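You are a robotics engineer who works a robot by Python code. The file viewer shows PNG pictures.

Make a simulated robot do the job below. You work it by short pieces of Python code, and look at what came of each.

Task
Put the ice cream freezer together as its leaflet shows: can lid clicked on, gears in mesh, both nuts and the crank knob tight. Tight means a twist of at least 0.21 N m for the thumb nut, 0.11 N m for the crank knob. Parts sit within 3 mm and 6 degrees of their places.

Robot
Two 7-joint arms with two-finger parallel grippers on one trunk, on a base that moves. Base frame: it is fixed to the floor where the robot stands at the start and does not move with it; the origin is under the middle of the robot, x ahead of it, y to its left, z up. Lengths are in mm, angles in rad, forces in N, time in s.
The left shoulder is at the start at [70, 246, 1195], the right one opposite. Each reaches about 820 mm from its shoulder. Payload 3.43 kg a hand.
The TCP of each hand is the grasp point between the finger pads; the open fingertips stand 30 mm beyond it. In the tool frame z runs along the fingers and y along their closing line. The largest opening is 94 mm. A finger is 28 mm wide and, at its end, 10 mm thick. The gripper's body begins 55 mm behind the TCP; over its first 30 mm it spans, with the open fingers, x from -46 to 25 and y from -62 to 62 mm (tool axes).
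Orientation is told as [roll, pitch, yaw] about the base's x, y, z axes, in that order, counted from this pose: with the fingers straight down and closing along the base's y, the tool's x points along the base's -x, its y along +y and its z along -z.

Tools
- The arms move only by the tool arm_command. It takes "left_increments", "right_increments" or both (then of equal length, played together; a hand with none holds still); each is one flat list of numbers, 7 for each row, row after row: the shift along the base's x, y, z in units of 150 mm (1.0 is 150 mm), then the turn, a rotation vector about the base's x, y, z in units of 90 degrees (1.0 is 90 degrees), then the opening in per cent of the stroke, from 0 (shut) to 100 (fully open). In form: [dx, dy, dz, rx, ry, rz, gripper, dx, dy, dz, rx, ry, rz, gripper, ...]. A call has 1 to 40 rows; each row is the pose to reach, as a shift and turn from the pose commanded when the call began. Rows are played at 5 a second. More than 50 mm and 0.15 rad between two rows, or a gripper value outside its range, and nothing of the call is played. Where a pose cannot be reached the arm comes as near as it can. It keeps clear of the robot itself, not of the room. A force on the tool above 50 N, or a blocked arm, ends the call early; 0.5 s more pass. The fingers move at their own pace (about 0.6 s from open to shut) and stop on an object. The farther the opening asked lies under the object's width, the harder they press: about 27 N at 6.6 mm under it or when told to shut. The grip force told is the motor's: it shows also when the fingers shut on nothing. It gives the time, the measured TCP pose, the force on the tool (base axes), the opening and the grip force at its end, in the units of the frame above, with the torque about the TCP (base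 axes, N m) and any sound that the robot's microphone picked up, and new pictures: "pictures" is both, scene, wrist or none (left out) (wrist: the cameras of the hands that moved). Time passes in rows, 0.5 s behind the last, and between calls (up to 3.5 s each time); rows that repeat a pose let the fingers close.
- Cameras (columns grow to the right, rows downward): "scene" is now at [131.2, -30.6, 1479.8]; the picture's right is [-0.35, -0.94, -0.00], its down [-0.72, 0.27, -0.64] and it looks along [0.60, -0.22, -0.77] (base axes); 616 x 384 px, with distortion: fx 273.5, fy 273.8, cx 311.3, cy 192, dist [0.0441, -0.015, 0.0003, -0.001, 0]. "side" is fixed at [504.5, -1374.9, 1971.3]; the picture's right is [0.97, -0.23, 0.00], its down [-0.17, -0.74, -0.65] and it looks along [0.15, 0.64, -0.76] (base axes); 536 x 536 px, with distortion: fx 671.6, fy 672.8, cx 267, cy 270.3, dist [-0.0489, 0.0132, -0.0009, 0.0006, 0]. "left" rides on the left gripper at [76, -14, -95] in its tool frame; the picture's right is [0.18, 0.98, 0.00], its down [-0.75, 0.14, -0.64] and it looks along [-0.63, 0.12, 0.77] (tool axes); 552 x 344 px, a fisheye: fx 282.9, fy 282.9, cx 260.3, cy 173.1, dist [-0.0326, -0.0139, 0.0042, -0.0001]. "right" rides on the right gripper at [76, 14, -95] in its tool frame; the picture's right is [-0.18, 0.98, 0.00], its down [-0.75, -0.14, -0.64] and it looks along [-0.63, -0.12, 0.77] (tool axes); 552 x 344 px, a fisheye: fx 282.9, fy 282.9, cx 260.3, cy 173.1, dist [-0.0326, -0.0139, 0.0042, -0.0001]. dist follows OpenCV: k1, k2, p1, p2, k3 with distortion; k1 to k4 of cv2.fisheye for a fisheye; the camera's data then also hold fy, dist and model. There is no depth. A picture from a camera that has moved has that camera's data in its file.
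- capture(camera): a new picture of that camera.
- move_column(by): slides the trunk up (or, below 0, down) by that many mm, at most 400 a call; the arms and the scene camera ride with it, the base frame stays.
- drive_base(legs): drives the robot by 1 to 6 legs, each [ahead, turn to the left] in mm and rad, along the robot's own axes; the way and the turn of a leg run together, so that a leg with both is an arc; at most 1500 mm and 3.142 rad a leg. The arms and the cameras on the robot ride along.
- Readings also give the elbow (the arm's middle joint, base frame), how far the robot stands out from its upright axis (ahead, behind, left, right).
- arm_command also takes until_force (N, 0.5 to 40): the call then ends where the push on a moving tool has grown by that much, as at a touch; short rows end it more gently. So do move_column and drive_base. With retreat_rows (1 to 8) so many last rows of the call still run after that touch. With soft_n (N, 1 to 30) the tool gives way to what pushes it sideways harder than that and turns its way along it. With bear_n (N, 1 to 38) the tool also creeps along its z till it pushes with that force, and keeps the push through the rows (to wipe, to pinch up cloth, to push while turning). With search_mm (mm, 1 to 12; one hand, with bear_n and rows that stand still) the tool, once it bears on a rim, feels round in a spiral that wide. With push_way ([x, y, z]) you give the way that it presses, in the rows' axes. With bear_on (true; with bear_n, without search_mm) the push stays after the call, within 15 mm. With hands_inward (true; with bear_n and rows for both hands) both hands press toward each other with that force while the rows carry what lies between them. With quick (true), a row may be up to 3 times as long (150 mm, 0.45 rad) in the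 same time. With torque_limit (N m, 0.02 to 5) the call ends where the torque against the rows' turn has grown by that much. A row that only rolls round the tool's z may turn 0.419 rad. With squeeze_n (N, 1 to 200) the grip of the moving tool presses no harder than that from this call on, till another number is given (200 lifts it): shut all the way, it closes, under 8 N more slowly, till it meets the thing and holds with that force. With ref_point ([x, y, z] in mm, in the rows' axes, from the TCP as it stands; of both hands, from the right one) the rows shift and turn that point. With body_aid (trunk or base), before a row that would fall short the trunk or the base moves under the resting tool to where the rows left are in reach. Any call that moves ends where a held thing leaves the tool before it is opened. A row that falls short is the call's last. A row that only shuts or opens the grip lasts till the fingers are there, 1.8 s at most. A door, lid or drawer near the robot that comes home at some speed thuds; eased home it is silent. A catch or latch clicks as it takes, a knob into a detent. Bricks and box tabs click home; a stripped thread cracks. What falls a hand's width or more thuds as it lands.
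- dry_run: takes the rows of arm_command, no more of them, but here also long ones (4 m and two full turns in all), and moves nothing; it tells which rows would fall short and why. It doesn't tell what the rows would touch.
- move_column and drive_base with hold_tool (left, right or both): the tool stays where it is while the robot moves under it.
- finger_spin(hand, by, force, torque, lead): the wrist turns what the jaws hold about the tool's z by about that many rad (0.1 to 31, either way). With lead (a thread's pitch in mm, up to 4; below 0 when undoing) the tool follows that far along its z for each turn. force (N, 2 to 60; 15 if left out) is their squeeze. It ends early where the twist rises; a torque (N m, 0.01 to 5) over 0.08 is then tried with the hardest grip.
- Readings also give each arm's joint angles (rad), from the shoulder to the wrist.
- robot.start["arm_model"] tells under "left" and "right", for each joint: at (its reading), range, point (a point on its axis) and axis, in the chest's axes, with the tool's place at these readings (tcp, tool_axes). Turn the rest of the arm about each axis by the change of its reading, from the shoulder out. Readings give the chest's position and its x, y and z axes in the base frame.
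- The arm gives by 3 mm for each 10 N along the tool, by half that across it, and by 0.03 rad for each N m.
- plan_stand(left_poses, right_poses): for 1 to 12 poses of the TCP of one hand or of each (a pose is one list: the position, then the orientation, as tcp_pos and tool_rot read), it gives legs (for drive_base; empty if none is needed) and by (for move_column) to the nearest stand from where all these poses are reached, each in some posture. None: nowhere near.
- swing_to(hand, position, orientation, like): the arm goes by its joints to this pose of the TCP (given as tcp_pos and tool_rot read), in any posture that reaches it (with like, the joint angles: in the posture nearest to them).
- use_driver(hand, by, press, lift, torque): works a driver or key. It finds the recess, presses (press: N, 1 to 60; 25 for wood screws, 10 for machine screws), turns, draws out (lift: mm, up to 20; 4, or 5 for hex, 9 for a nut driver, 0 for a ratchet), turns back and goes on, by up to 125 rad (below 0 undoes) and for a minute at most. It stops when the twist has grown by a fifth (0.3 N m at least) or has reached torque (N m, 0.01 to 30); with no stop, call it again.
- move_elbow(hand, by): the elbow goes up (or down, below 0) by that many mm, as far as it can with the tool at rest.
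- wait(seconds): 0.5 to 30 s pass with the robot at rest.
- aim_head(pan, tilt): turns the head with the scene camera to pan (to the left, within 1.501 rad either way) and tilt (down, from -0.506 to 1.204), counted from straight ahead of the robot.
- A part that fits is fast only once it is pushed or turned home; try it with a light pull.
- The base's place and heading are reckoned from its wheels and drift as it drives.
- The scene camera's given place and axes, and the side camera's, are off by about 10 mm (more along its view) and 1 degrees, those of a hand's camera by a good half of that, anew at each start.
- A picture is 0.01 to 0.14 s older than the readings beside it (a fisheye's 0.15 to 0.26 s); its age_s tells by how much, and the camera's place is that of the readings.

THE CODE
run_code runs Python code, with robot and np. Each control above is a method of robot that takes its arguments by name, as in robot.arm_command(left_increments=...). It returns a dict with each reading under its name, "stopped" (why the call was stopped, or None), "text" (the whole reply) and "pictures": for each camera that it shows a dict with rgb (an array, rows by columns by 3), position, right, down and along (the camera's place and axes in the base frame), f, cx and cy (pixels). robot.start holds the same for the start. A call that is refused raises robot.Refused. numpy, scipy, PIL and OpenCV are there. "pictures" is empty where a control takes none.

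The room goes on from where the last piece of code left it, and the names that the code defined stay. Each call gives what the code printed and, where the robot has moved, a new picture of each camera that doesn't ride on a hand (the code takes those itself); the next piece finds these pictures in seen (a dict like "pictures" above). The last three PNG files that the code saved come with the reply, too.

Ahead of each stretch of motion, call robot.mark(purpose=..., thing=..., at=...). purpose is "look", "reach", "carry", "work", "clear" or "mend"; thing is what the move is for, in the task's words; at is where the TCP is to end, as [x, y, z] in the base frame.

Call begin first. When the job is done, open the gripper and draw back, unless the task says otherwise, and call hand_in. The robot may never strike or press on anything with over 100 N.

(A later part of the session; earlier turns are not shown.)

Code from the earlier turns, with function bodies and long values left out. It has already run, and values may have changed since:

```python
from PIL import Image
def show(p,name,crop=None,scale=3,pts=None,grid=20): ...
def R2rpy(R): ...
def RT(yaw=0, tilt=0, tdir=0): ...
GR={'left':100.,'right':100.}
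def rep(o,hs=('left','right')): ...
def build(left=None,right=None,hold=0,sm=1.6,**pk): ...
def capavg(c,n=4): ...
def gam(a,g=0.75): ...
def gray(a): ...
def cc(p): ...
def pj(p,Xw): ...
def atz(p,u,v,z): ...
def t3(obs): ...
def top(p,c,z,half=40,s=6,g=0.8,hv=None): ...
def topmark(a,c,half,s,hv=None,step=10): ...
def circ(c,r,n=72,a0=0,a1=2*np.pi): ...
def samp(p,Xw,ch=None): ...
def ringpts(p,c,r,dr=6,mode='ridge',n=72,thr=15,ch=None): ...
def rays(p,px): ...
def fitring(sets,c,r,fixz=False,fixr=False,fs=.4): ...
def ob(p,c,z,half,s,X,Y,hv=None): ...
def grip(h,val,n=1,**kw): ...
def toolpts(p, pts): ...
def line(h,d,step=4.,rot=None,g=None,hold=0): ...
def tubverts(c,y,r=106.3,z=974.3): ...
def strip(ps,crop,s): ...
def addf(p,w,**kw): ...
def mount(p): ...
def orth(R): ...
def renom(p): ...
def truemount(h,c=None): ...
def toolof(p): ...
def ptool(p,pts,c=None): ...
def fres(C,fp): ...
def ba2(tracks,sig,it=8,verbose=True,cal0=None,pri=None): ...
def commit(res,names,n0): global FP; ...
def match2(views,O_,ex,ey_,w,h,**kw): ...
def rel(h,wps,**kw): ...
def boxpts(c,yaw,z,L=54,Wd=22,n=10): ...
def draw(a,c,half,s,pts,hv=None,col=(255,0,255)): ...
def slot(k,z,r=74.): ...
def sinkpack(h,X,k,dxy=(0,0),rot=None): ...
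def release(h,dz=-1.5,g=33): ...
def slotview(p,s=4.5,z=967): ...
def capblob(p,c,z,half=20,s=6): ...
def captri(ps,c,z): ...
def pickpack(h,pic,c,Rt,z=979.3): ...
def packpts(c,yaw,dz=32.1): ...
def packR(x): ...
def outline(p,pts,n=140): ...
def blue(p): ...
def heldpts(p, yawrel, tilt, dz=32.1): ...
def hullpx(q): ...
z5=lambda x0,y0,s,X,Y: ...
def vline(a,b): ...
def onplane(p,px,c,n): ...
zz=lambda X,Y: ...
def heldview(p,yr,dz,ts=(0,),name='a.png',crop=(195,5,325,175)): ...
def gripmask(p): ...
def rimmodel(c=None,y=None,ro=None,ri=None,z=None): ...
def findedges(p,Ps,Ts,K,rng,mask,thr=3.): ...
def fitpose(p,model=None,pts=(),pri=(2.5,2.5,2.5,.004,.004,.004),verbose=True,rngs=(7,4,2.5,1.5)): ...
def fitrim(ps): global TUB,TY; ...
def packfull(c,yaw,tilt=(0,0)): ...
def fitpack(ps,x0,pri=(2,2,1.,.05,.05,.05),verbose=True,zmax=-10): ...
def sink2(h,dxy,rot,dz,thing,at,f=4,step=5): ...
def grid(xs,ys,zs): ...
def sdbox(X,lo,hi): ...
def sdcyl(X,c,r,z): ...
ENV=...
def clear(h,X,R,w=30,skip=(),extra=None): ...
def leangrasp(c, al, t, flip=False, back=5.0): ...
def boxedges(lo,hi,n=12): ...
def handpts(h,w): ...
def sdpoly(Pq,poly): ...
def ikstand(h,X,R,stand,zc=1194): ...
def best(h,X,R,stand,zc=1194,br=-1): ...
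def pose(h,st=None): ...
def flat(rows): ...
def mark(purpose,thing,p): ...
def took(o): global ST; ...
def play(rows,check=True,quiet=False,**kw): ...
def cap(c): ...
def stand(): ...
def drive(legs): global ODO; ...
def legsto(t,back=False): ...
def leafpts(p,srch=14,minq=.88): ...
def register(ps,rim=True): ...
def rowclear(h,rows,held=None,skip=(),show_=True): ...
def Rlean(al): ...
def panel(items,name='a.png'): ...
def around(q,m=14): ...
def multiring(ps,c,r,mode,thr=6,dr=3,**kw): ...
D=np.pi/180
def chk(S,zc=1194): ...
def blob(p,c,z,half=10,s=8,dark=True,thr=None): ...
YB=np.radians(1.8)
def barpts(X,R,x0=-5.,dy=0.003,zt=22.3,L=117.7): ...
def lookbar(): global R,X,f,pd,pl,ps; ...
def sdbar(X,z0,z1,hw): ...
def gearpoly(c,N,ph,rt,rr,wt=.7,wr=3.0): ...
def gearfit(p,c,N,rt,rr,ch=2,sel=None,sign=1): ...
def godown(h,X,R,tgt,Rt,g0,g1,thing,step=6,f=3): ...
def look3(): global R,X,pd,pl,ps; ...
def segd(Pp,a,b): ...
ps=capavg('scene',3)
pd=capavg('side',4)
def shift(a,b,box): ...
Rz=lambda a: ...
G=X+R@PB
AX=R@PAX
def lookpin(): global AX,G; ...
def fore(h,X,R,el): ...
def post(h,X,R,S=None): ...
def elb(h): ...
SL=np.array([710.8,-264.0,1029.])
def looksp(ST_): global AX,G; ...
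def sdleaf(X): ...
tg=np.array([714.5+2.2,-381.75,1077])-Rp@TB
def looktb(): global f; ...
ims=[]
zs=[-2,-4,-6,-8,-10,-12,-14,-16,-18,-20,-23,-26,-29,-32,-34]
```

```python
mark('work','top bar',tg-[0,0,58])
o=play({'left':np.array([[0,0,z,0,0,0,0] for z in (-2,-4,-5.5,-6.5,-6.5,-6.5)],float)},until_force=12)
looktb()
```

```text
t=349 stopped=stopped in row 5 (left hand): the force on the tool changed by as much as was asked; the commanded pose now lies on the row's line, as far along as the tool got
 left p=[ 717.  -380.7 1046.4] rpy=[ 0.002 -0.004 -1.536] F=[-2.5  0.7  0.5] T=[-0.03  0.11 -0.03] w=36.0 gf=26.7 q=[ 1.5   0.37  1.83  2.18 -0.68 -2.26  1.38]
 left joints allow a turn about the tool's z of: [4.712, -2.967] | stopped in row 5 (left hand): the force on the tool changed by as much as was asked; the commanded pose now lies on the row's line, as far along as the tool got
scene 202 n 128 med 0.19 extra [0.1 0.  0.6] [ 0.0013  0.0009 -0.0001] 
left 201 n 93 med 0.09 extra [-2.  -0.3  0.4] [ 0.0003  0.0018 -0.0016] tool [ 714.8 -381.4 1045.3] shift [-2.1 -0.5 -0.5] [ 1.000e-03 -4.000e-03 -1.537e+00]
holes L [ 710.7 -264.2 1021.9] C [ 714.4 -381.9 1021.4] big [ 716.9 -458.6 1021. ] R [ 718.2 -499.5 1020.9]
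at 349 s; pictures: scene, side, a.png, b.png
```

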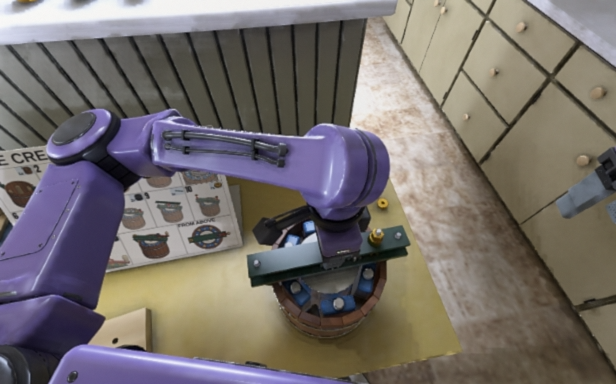

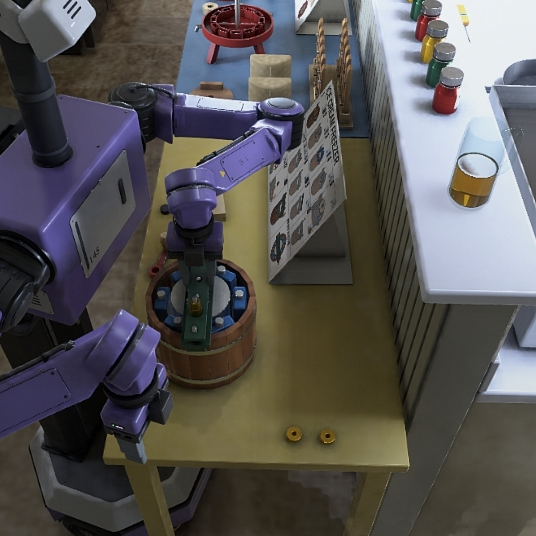

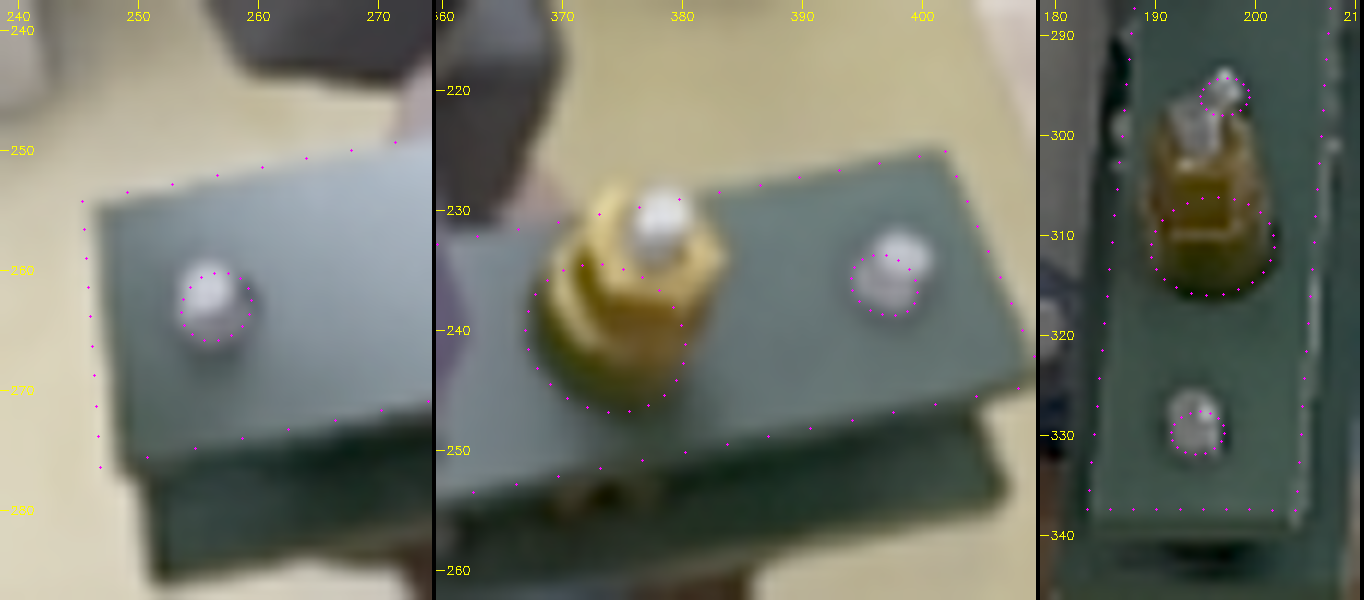

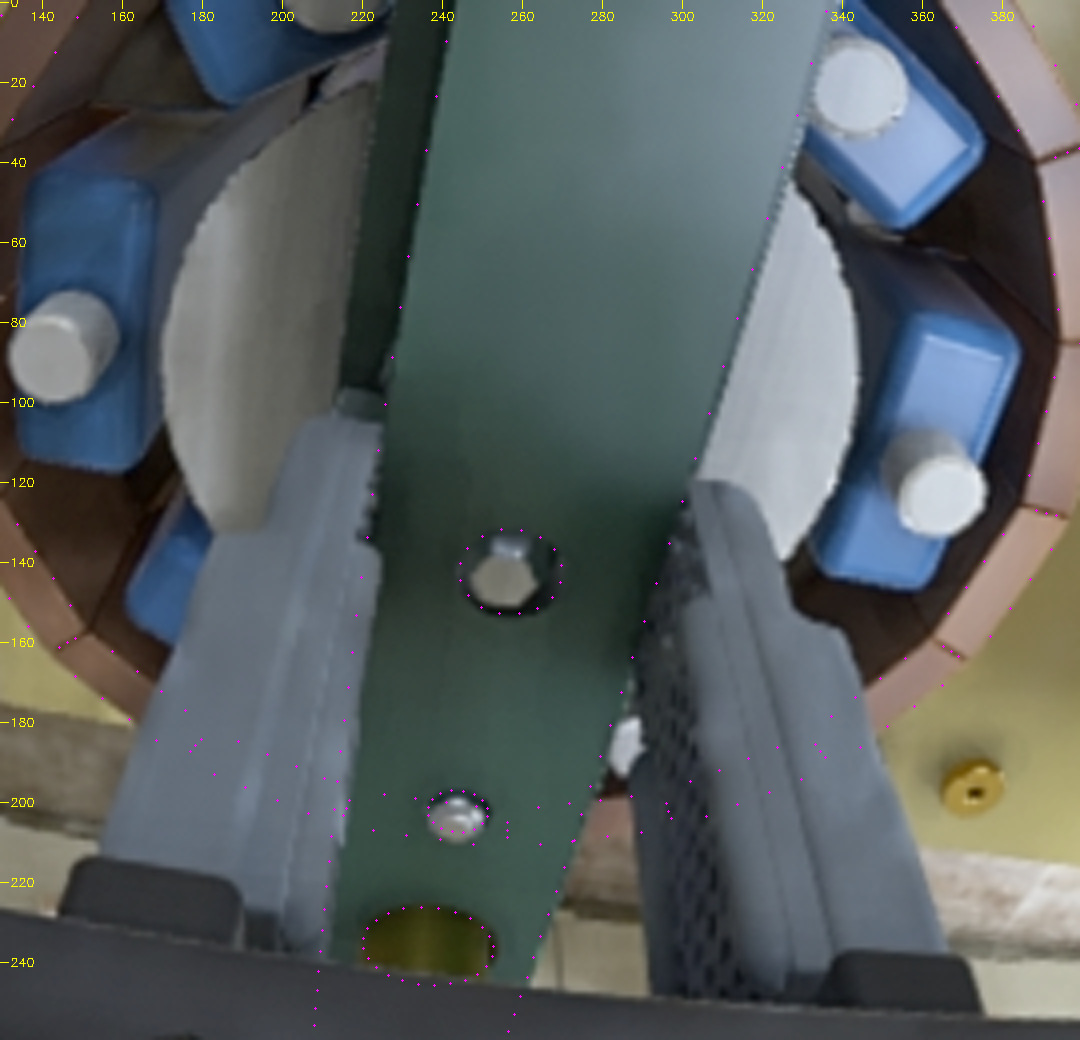

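```python
mark('clear','top bar',(717,-381,1090))
r=np.array([[0,0,0,0,0,0,48],[0,0,0,0,0,0,50]]+[[0,0,z,0,0,0,50] for z in (8,26,44)],float)
o=play({'left':r},quiet=True)
pl=capavg('left',2); fitpose(pl,pri=(1.5,1.5,1.5,.002,.002,.002)); P_b10=pl
ENV['topbar']=lambda X:sdbar(X,1012,1020,18)
rows=build(left=[((760,-350,1120),RT(-80*D),48,30),((850,-230,1128),RT(-60*D),45),((885,-90,1128),RT(-40*D),45)],
           right=[((820,-700,1080),RT(10*D),55),((930,-620,980),RT(45*D),50),((964,-584,915),RT(65*D),48),((964,-584,876),RT(65*D),48,22)])
rowclear('left',rows); rowclear('right',rows)
mark('reach','thumb nut',(964,-584,832))
o=play(rows)
pr=capavg('right',4); X,R=toolof(pr); print(X,R2rpy(R))
b,dd=blob(pr,(964,-584),811,6.5); print(b,dd)
ims=[]
for z in (811,800):
    a=top(pr,b,z,22,11); topmark(a,b,22,11,step=5); ims.append(a)
Image.fromarray(np.hstack(ims)).save('b.png')
show(dict(rgb=gam(pr['rgb'])),'a.png',None,2)
```

```text
left 204 n 87 med 0.09 extra [-2.1 -0.6 -0.3] [-0.0004  0.0004 -0.0022] tool [ 715.2 -381.2 1089.1] shift [-2.2  0.2 -0.2] [ 0.    -0.004 -1.536]
clear [39, 46, 58, 69, 75, 83, 96, 110, 105, 97, 90, 84, 79, 78] worst (38.7, 'finger', 'dasher') row 0
clear [202, 188, 175, 167, 163, 158, 152, 122, 98, 88, 86, 72, 53, 46] worst (46.0, 'finger', 'table') row 13
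t=354 stopped=None
 left p=[ 885.7  -90.  1126.2] rpy=[ 0.004 -0.003 -0.699] F=[ 0.2  0.3 -0.1] T=[-0.01 -0.   -0.01] w=42.0 gf=0.1 q=[ 1.82  1.42  1.8   2.15 -0.28 -2.51  1.38]
 right p=[ 965.8 -582.5  874.7] rpy=[-1.000e-03 -2.000e-03  1.131e+00] F=[-0.4 -0.3 -0.1] T=[ 0.01 -0.01 -0.03] w=45.5 gf=0.0 q=[ 1.61  0.36  1.2   1.17 -0.96 -1.49 -0.22]
 left joints allow a turn about the tool's z of: [4.712, -1.571] | right joints allow a turn about the tool's z of: [4.014, -2.793]
[ 965.50955198 -582.02605479  874.71362144] [ 2.71421431e-04 -1.97267204e-03  1.13211823e+00]
[ 966.87 -583.14  811.  ] 7.96
at 354 s; pictures: scene, side, b.png, a.png
```

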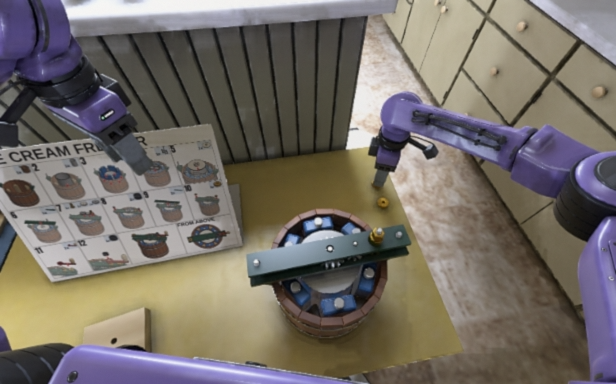

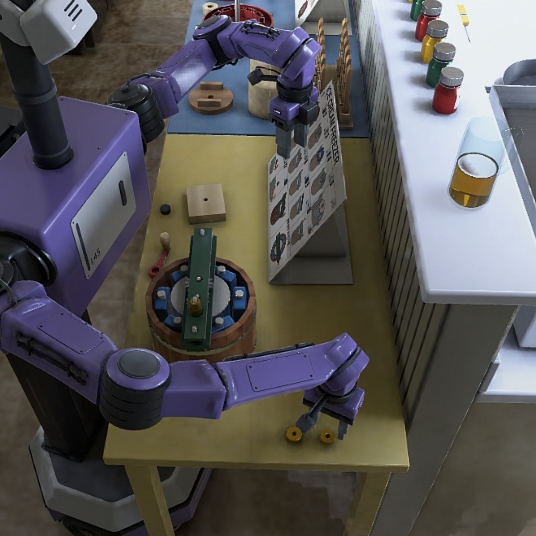

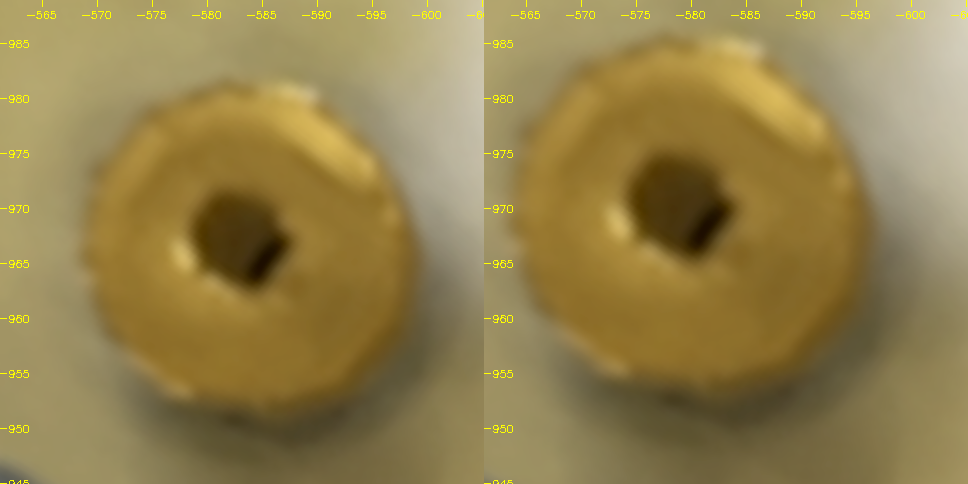

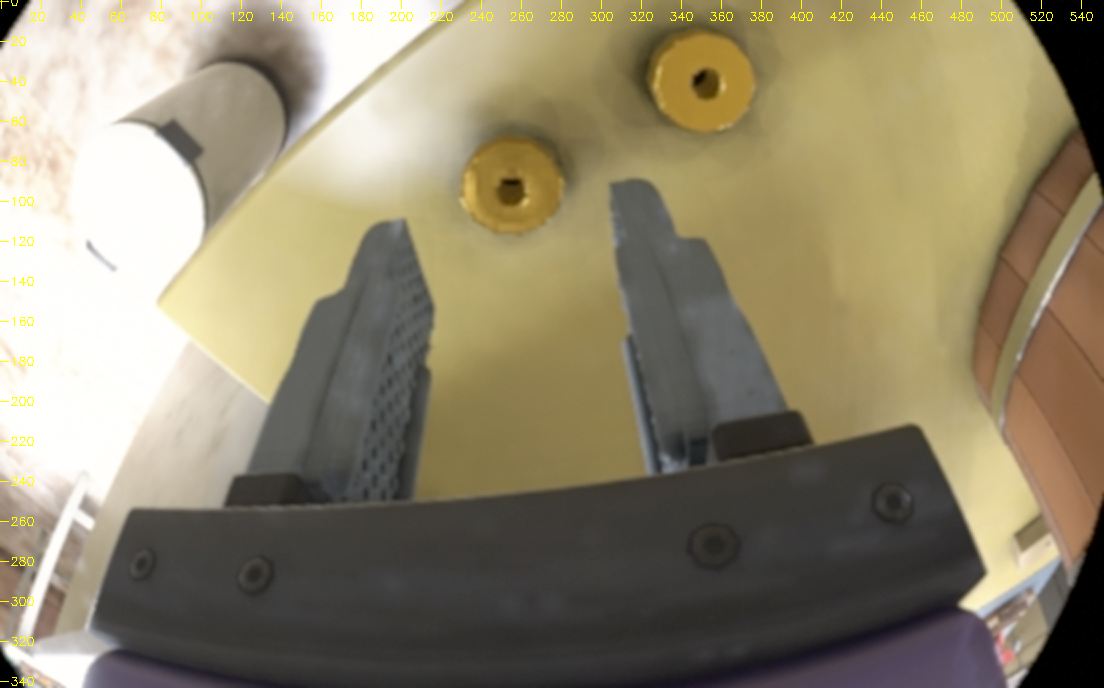

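```python
P_n0=pr
o=godown('right',X,R,(967.0,-582.8,832.2),RT(65*D),48,42,'thumb nut')
pr=capavg('right',3); X,R=toolof(pr); b,dd=blob(pr,(967,-583),810,6.5)
e=R.T@(b-X); print('before closing',b,dd,e.round(2))
d=R@np.array([e[0],e[1],0])
o=play({'right':np.array([[d[0],d[1],0,0,0,0,42]]+[[d[0],d[1],0,0,0,0,0]]*3,float)},check=False,squeeze_n=200)
pr=capavg('right',4); X,R=toolof(pr); P_n1=pr; b,dd=blob(pr,b,810,6.5); print(b,dd,(R.T@(b-X)).round(2),X,R2rpy(R))
ims=[]
for z in (810,800):
    a=top(pr,b,z,22,11); topmark(a,b,22,11,step=5); draw(a,b,22,11,np.vstack([circ(b,15,36),circ(b,4,12)])); ims.append(a)
Image.fromarray(np.hstack(ims)).save('b.png')
show(dict(rgb=gam(pr['rgb'])),'a.png',(180,70,340,200),6)
```

```text
move [  1.5  -0.8 -42.5] [-0.002  0.001  0.002]
t=356 stopped=None
 right p=[ 966.1 -584.6  831.8] rpy=[ 2.000e-03 -1.000e-03  1.132e+00] F=[ 0.4 -0.3 -0.1] T=[-0.04 -0.02 -0.03] w=39.8 gf=0.0 q=[ 1.53  0.32  1.17  1.1  -1.   -1.4  -0.28]
 right joints allow a turn about the tool's z of: [4.014, -2.793]
before closing [ 965.63 -584.82  810.  ] 8.28 [ 0.34  0.61 21.57]
t=357 stopped=None
 right p=[ 965.8 -584.5  832.6] rpy=[ 2.000e-03 -1.000e-03  1.132e+00] F=[ 0.8 -0.1 -0.2] T=[0.02 0.01 0.01] w=29.3 gf=26.7 q=[ 1.54  0.32  1.17  1.1  -1.   -1.4  -0.28]
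 right joints allow a turn about the tool's z of: [4.014, -2.793] | left_mean force: [0.07, 0.11, -0.09] | right_mean force: [0.31, 0.12, -0.09]
[ 967.45 -582.23  810.  ] 8.41 [-2.41 -0.5  22.92] [ 966.02400436 -584.21286386  832.92292433] [2.40203151e-03 2.56127017e-04 1.13249512e+00]
at 357 s; pictures: scene, side, b.png, a.png
```

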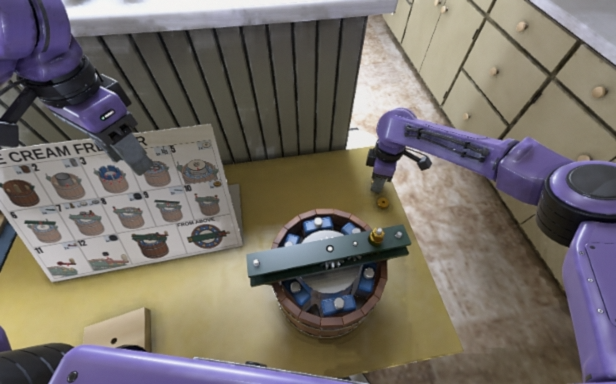

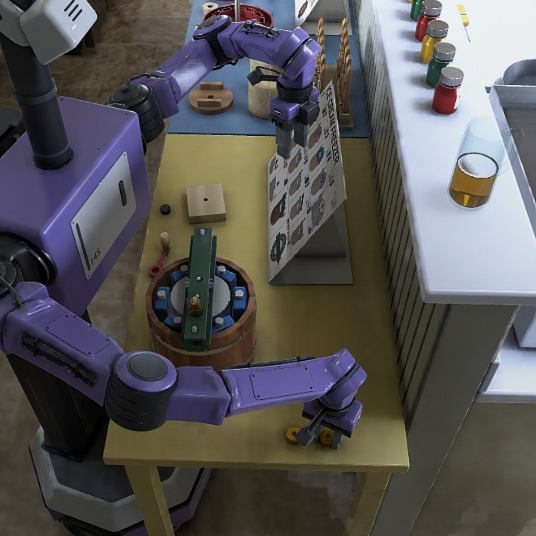

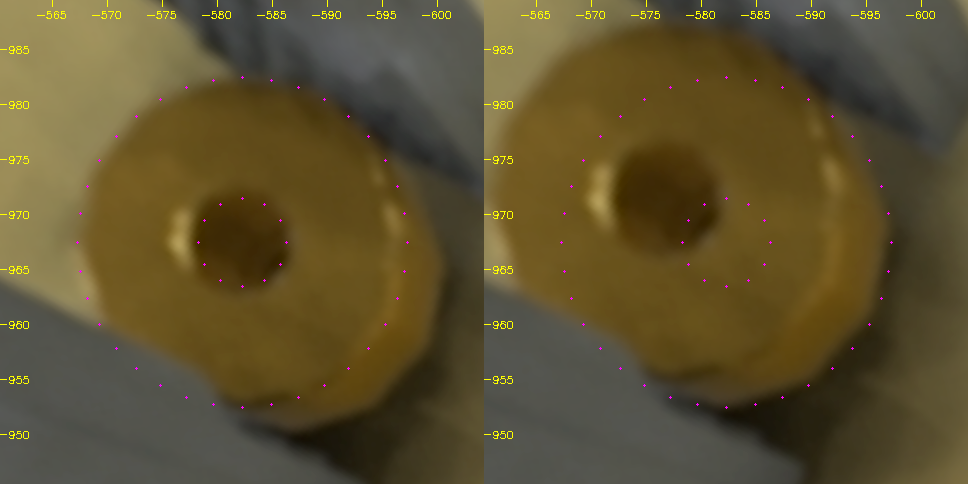

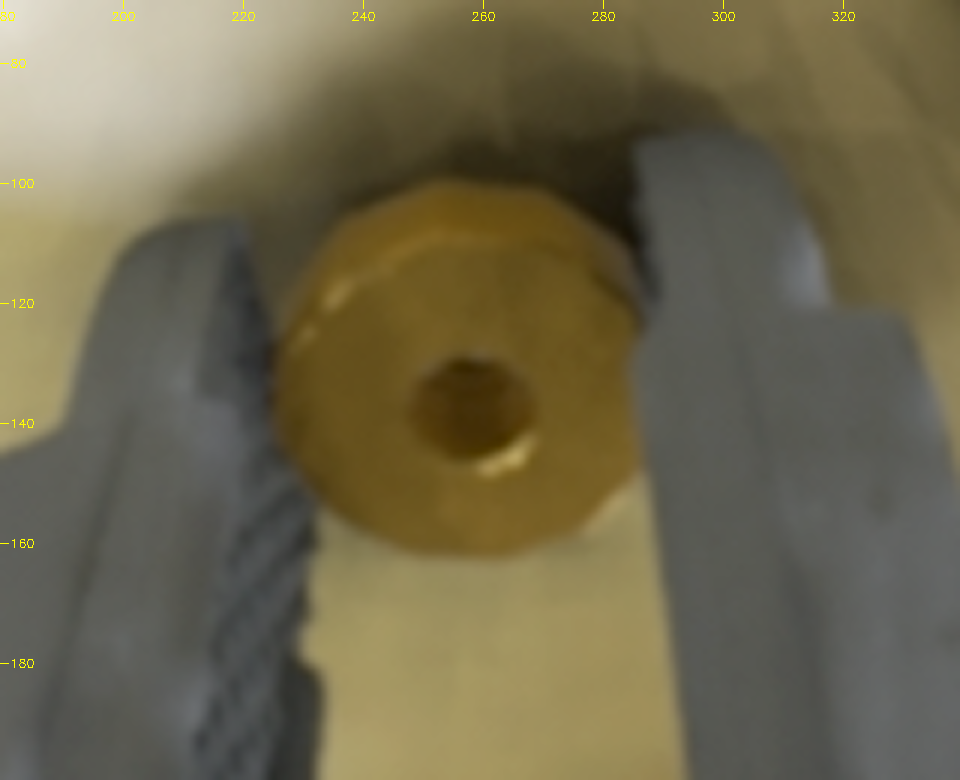

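```python
Rgrasp=R.copy(); NB=np.array([-2.0,-0.45,32.4])
Rp=RT(170*D)@(RT(R2rpy(R)[2]).T@R)
tg=SL+[2.0,0,9]-Rp@NB; print(tg)
held=np.vstack([circ((-2,0,z),15,12) for z in (22,32)])
rows=build(right=[(X+[0,0,45],None,0,22),((945,-560,980),RT(80*D),0),((870,-450,1095),RT(125*D),0),((770,-310,1098),Rp,0,34),(tg+[0,0,14],Rp,0,22),(tg,Rp,0,8)])
rowclear('right',rows,held=held,skip=(('finger','table'),('held','table')))
mark('carry','thumb nut',tg-[0,0,9])
o=play(rows)
def lookn(ST_,h='right',rn=15,hn=10):
    global G,AX,X,R,pr,ps,pd
    pr=capavg(h,3); ps=capavg('scene',3); pd=capavg('side',3)
    fitpose(ps,pts=leafpts(ps),pri=(.7,.7,.7,.001,.001,.001)); fitpose(pr,pts=leafpts(pr),pri=(1.5,1.5,1.5,.002,.002,.002)); X,R=toolof(pr)
    G=X+R@NB; AX=-R[:,2]; print('base',G.round(1),'axis',AX.round(3))
    pp=np.vstack([circ(ST_,4,16),circ(np.r_[ST_[:2],1020.5],4,16),circ(G,rn,24),circ(G+hn*AX,rn,24),circ(G+hn*AX,4,12)])
    it=[]
    for q,hw,s in ((pr,70,5),(pd,25,12),(ps,25,12)):
        c=pj(q,(ST_+G)/2)[0].round().astype(int); it.append((q,(max(c[0]-hw,0),max(c[1]-hw,0),c[0]+hw,c[1]+hw),s,pj(q,pp)))
    panel(it,'a.png')
lookn(SL)
tb=np.array([[714.5+x*np.sin(YB)+y*np.cos(YB),-381.75-x*np.cos(YB)+y*np.sin(YB),1020.5] for x,y in [(x,y) for x in np.arange(-133,134,6) for y in (-18,18)]+[(x,y) for x in (-133,133) for y in np.arange(-18,19,4)]])
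show(dict(rgb=gam(pr['rgb'])),'b.png',None,2.5,pts=pj(pr,np.vstack([rimmodel()[0],tb])))
```

```text
[ 714.69681559 -264.71237409 1070.40149863]
clear [94, 107, 108, 88, 77, 83, 96, 107, 95, 89, 90, 88, 84, 82, 70, 60, 50, 42, 30, 24, 19, 13, 11] worst (10.9, 'finger', 'studs') row 22
t=362 stopped=None
 right p=[ 714.4 -264.  1070. ] rpy=[2.000e-03 5.000e-03 2.971e+00] F=[ 0.7  0.3 -0.2] T=[-0.04 -0.01  0.01] w=29.3 gf=26.9 q=[ 1.92 -0.    1.64  1.88 -0.64 -1.85 -0.8 ]
 right joints allow a turn about the tool's z of: [4.887, -2.967]
scene 209 n 157 med 0.14 extra [-0.4  0.4 -0.1] [ 0.0005 -0.     -0.0007] 
right 208 n 54 med 0.21 extra [ 2.3  2.3 -0.2] [-0.0031  0.0028 -0.0012] tool [ 712.4 -266.4 1071.6] shift [-2.  -1.4  1.4] [1.000e-03 8.000e-03 2.968e+00]
base [ 710.7 -265.7 1039.2] axis [-0.008  0.003  1.   ]
at 362 s; pictures: scene, side, a.png, b.png
```

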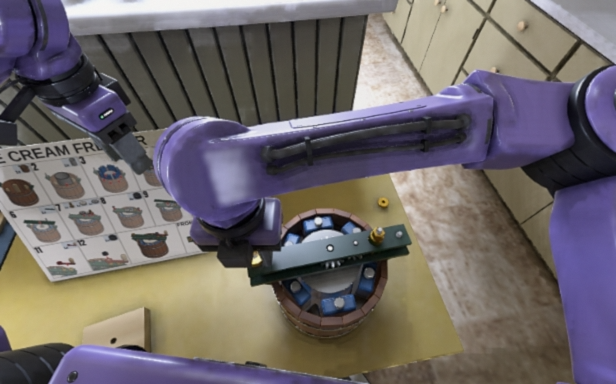

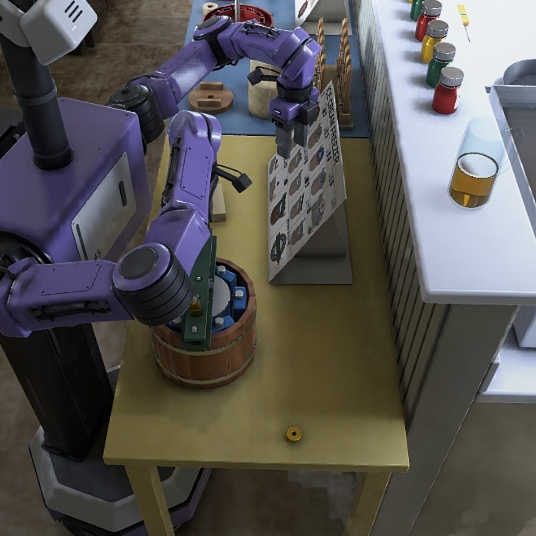

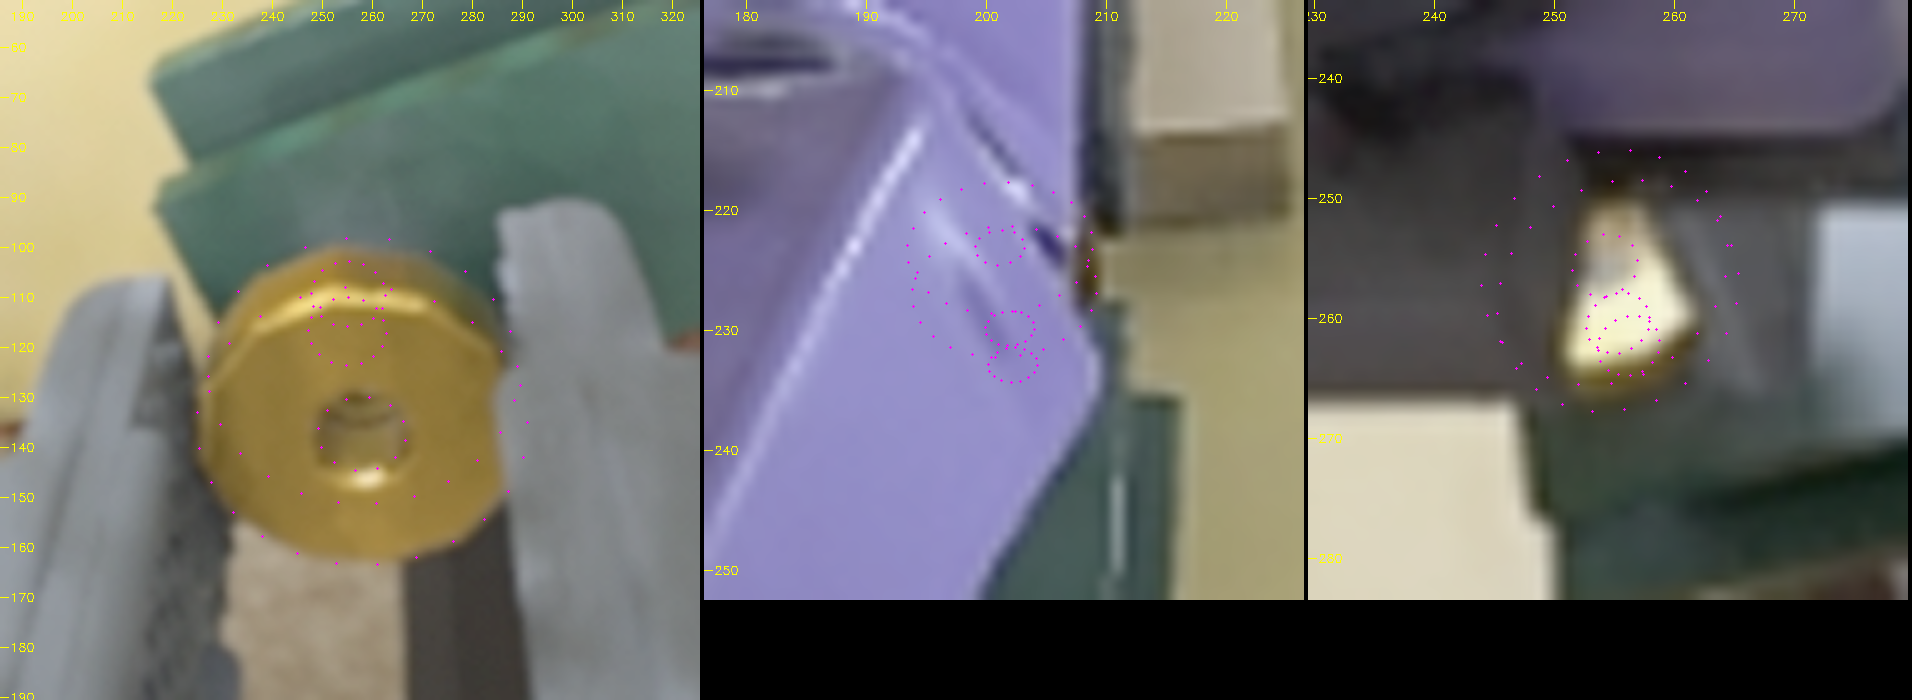

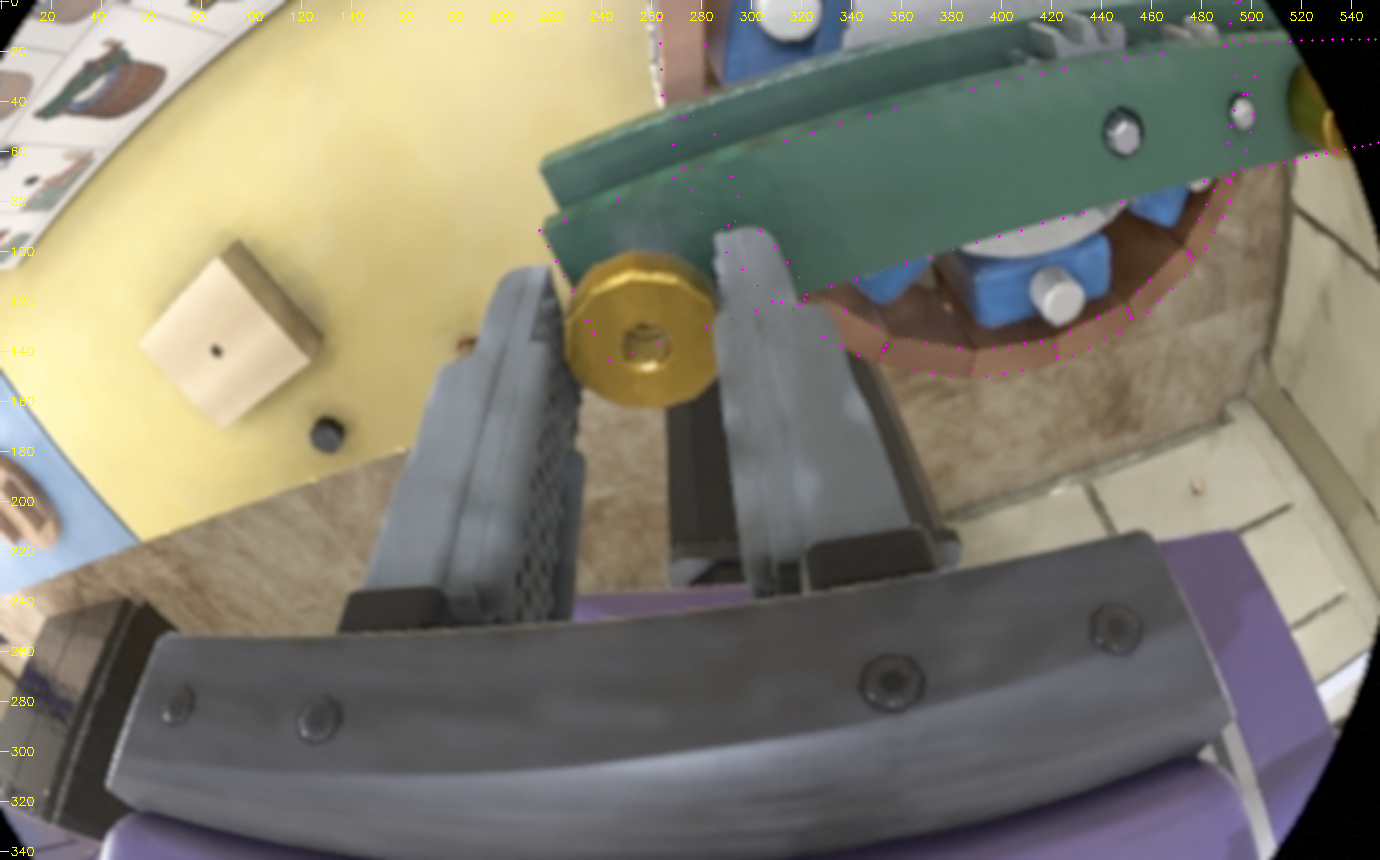

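```python
mark('carry','thumb nut',tg-[0,0,9])
rot=np.cross(AX,[0,0,1.])*.8
zs=[-1,-3,-5,-7,-9,-11,-13,-15,-17]
o=play({'right':np.array([[0.3,1.6,z,*rot,0] for z in zs],float)},until_force=3)
lookn(SL)
```

```text
t=364 stopped=stopped in row 6 (right hand): the force on the tool changed by as much as was asked; the commanded pose now lies on the row's line, as far along as the tool got
 right p=[ 714.4 -263.6 1063.8] rpy=[ 0.004 -0.005  2.973] F=[-0.7  0.2  0.4] T=[-0.02  0.01 -0.01] w=29.3 gf=27.2 q=[ 1.91 -0.01  1.63  1.87 -0.65 -1.84 -0.8 ]
 right joints allow a turn about the tool's z of: [4.887, -2.967] | stopped in row 6 (right hand): the force on the tool changed by as much as was asked; the commanded pose now lies on the row's line, as far along as the tool got
scene 212 n 158 med 0.15 extra [-0.5  0.3  0.1] [ 0.0007 -0.0002 -0.0007] 
right 211 n 57 med 0.22 extra [1.3 2.  1.5] [-0.0019  0.0044 -0.0015] tool [ 712.5 -264.  1064.1] shift [-2.5 -0.   0. ] [ 1.000e-03 -2.000e-03  2.969e+00]
base [ 710.5 -263.3 1031.7] axis [0.002 0.001 1.   ]
at 364 s; pictures: scene, side, a.png
```

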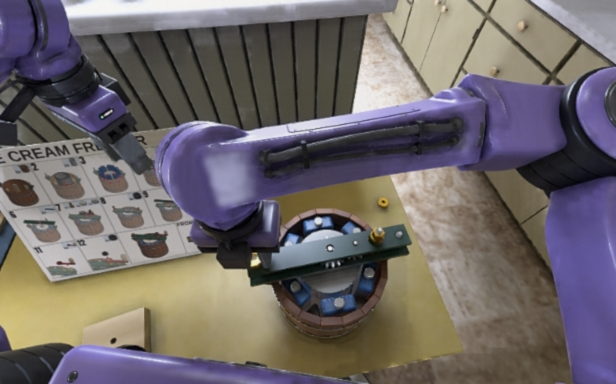

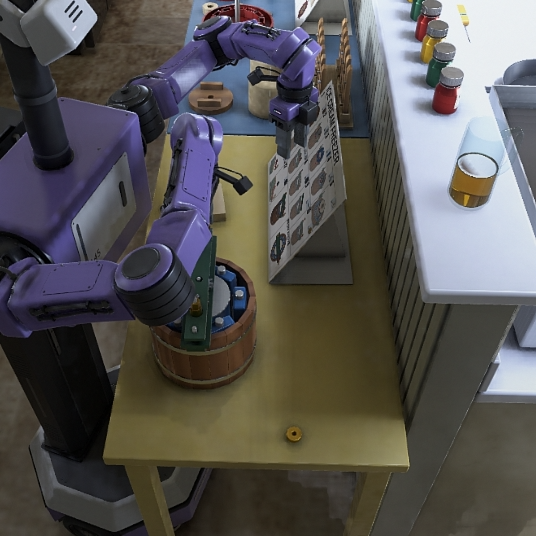

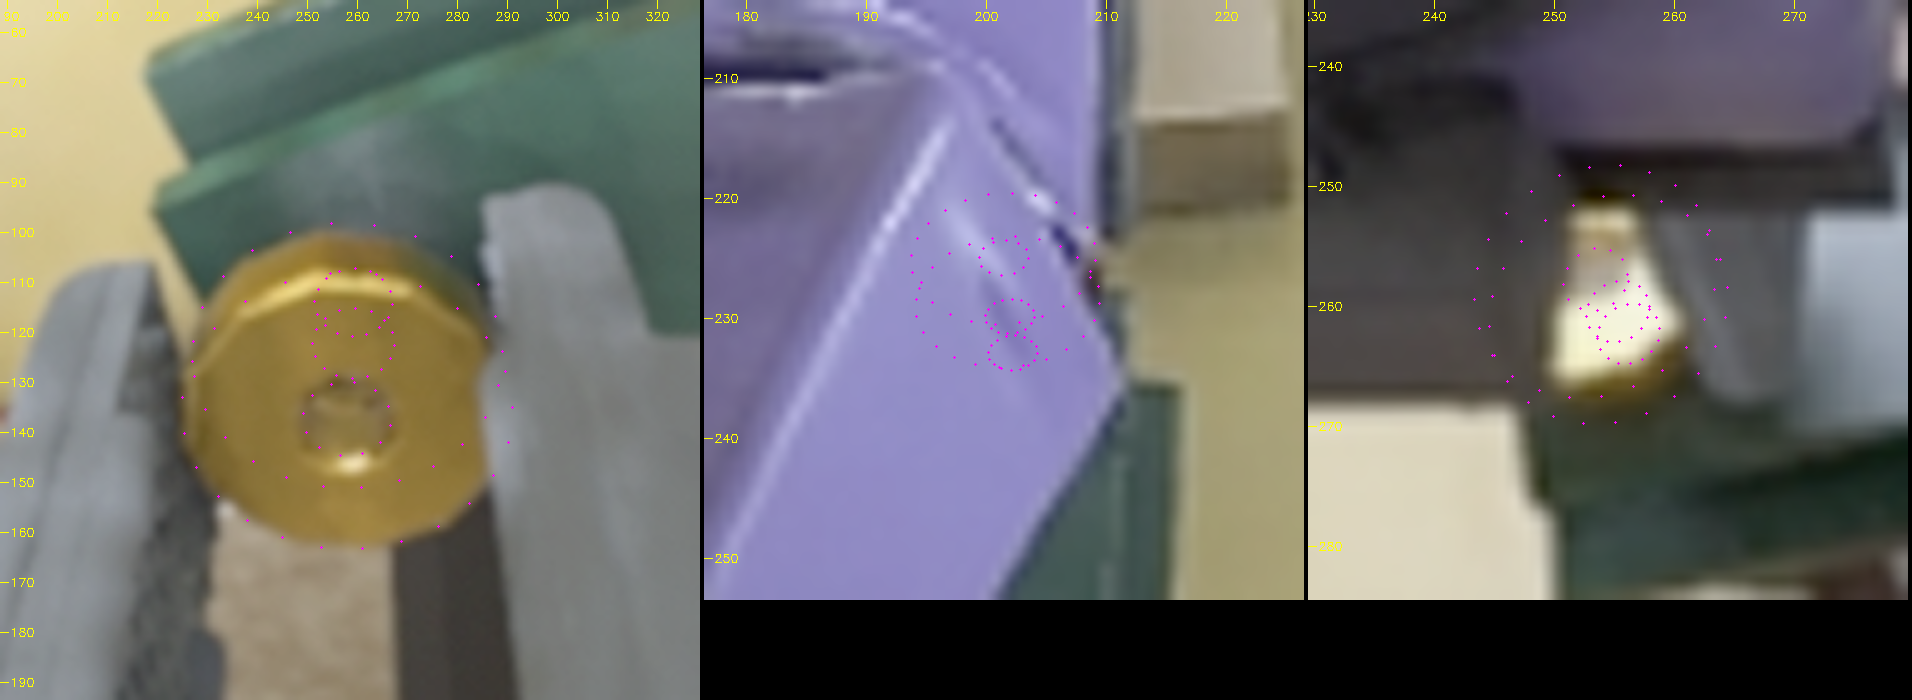

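```python
def turnrows(off,ang,d0=(0,0),pre=3,step=.14,g=0,dz=0):
    n=int(np.ceil(abs(ang)/step)); a=np.r_[np.zeros(pre),np.linspace(0,ang,n+1)[1:]]
    off=np.array([off[0],off[1],0.])
    return np.array([np.r_[off-Rz(t)@off+[d0[0],d0[1],dz*t/ang],0,0,t,g] for t in a])
mark('work','thumb nut',X-[0,0,2])
r=turnrows(R@NB,-2.4,(0.2,-0.7))
o=play({'right':r},bear_n=4,torque_limit=0.2)
print(o['text'].split('head pan')[1])
lookn(SL)
```

```text
t=369 stopped=None
 right p=[ 712.2 -262.8 1058.5] rpy=[ 0.001 -0.005  0.568] F=[-0.3 -0.1  2.6] T=[-0.06  0.02 -0.01] w=29.3 gf=27.1 q=[ 2.63 -0.12  1.21  1.9  -0.2  -1.18  0.93]
 right joints allow a turn about the tool's z of: [2.443, -5.236]
, tilt: [0.12, 0.998]
scene 215 n 155 med 0.15 extra [-0.4  0.4 -0.1] [ 0.0006 -0.0001 -0.0007] 
right 214 n 60 med 0.17 extra [ 1.1 -3.   6.7] [-0.001  -0.0003  0.0461] tool [ 712.8 -261.6 1051.7] shift [ 1.4  1.7 -7.1] [-0.027  0.002  0.603]
base [ 715.2 -261.6 1019.4] axis [-0.013  0.023  1.   ]
at 369 s; pictures: scene, side, a.png
```

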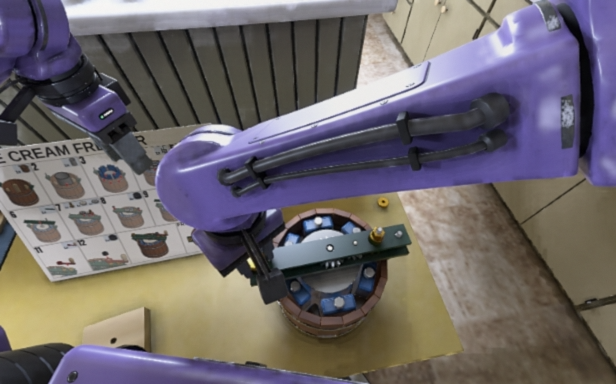

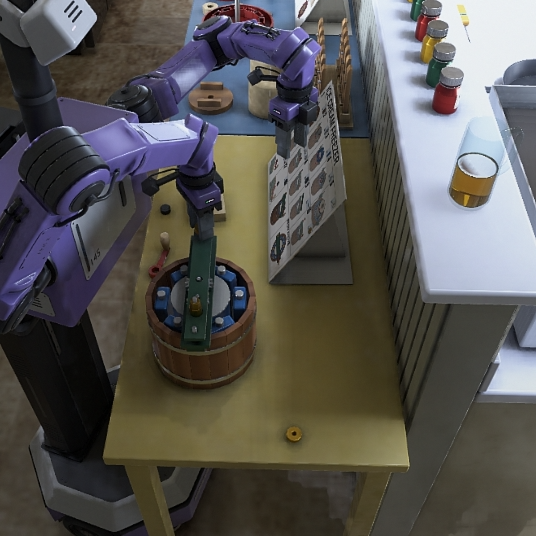

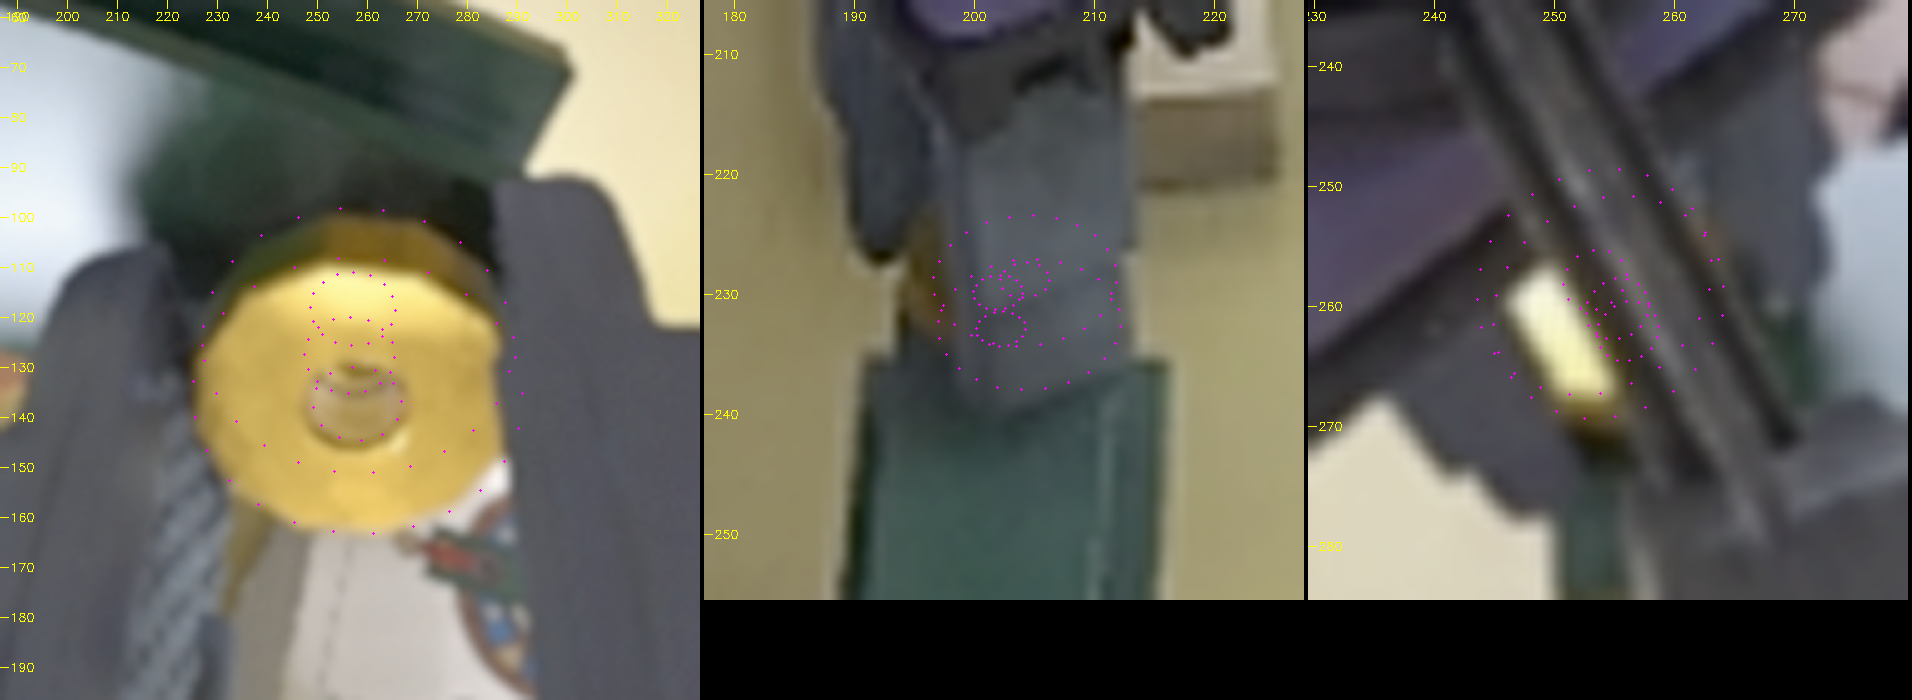

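```python
p,R=pose('right'); off=R@NB; print(off)
mark('work','thumb nut',p)
a=np.linspace(0,1.8,14)[1:]
r=np.array([[0,0,0.6,0,0,0,42]]*2+[[off[0],off[1],0.6,0,0,t,42] for t in a])
o=play({'right':r})
def nutin(h='right',zn=22.5):
    q=capavg(h,4); X,R=toolof(q); b,dd=blob(q,X+R@[0,0,zn],X[2]-zn,6.5); e=R.T@(b-X); print('hole in tool',e.round(2),dd)
    G=X+R@[0,0,zn]; show(dict(rgb=gam(q['rgb'])),'a.png',(180,70,340,200),6,pts=pj(q,np.vstack([circ(G,15,36),circ(G,4,12),circ(G+R[:,2]*10,15,36)]))); return q
q=nutin()
```

```text
[  2.04724533   0.81075181 -32.39002884]
t=372 stopped=None
 right p=[ 714. -262. 1058.] rpy=[ 2.000e-03 -3.000e-03  2.369e+00] F=[-0.7 -0.4 -0.4] T=[-0.02 -0.01  0.  ] w=39.8 gf=0.0 q=[ 2.14 -0.02  1.48  1.88 -0.58 -1.57 -0.4 ]
 right joints allow a turn about the tool's z of: [4.189, -3.491]
hole in tool [-1.96  1.59 22.51] 8.37
at 372 s; pictures: scene, side, a.png
```

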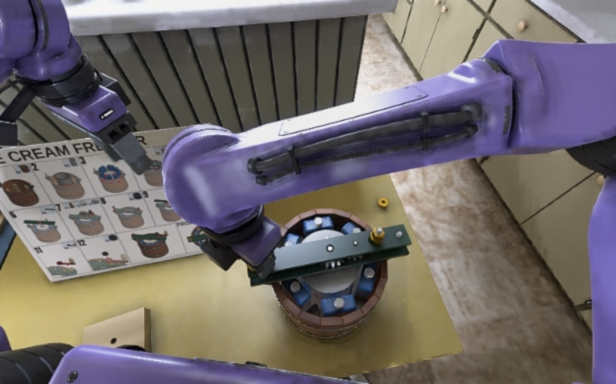

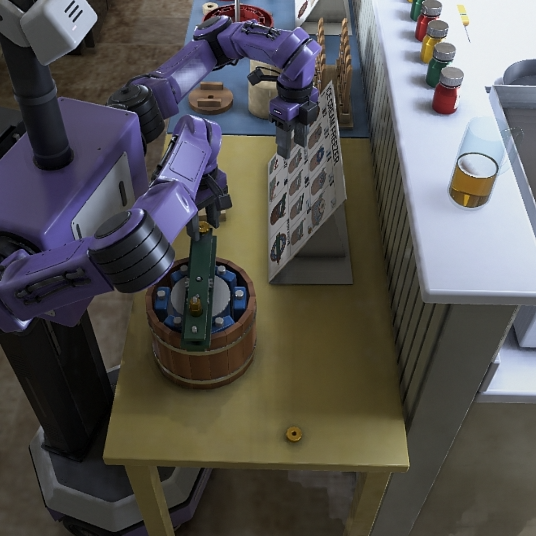

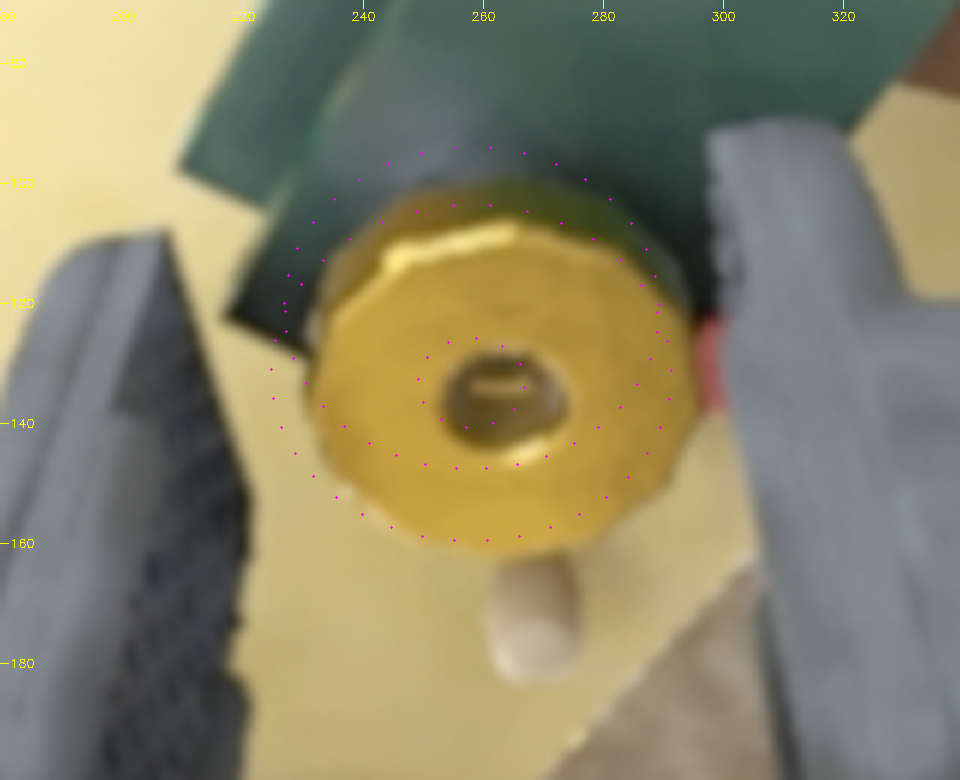

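```python
P_nq=q
mark('work','thumb nut',pose('right')[0]-[0,0,5])
o=play({'right':np.array([[-1.4,-0.9,0,0,0,0,42]])},check=False,quiet=True)
q=nutin()
o=took(robot.finger_spin(hand='right',by=12.6,force=15,torque=0.32,lead=1.25)); rep(o,['right']); GR['right']=o['right_gripper_width']/.942
q=nutin(); P_nq2=q
```

```text
hole in tool [-2.29  0.52 22.51] 8.63
t=413 stopped=None
 right p=[ 711.8 -262.6 1054.7] rpy=[ 0.009  0.005 -0.803] F=[-0.3  0.7  1. ] T=[-0.01 -0.01  0.04] w=44.4 gf=0.0 q=[ 2.96 -0.28  1.06  1.9   0.25 -1.05  1.89]
 fingers rolled: 12.601 | strokes: 7 | left_mean force: [-0.11, -0.04, 0.19] | right_mean force: [0.04, -0.06, 0.4]
hole in tool [ 2.81 -0.65 22.51] 1.06
at 413 s; pictures: scene, side, a.png
```

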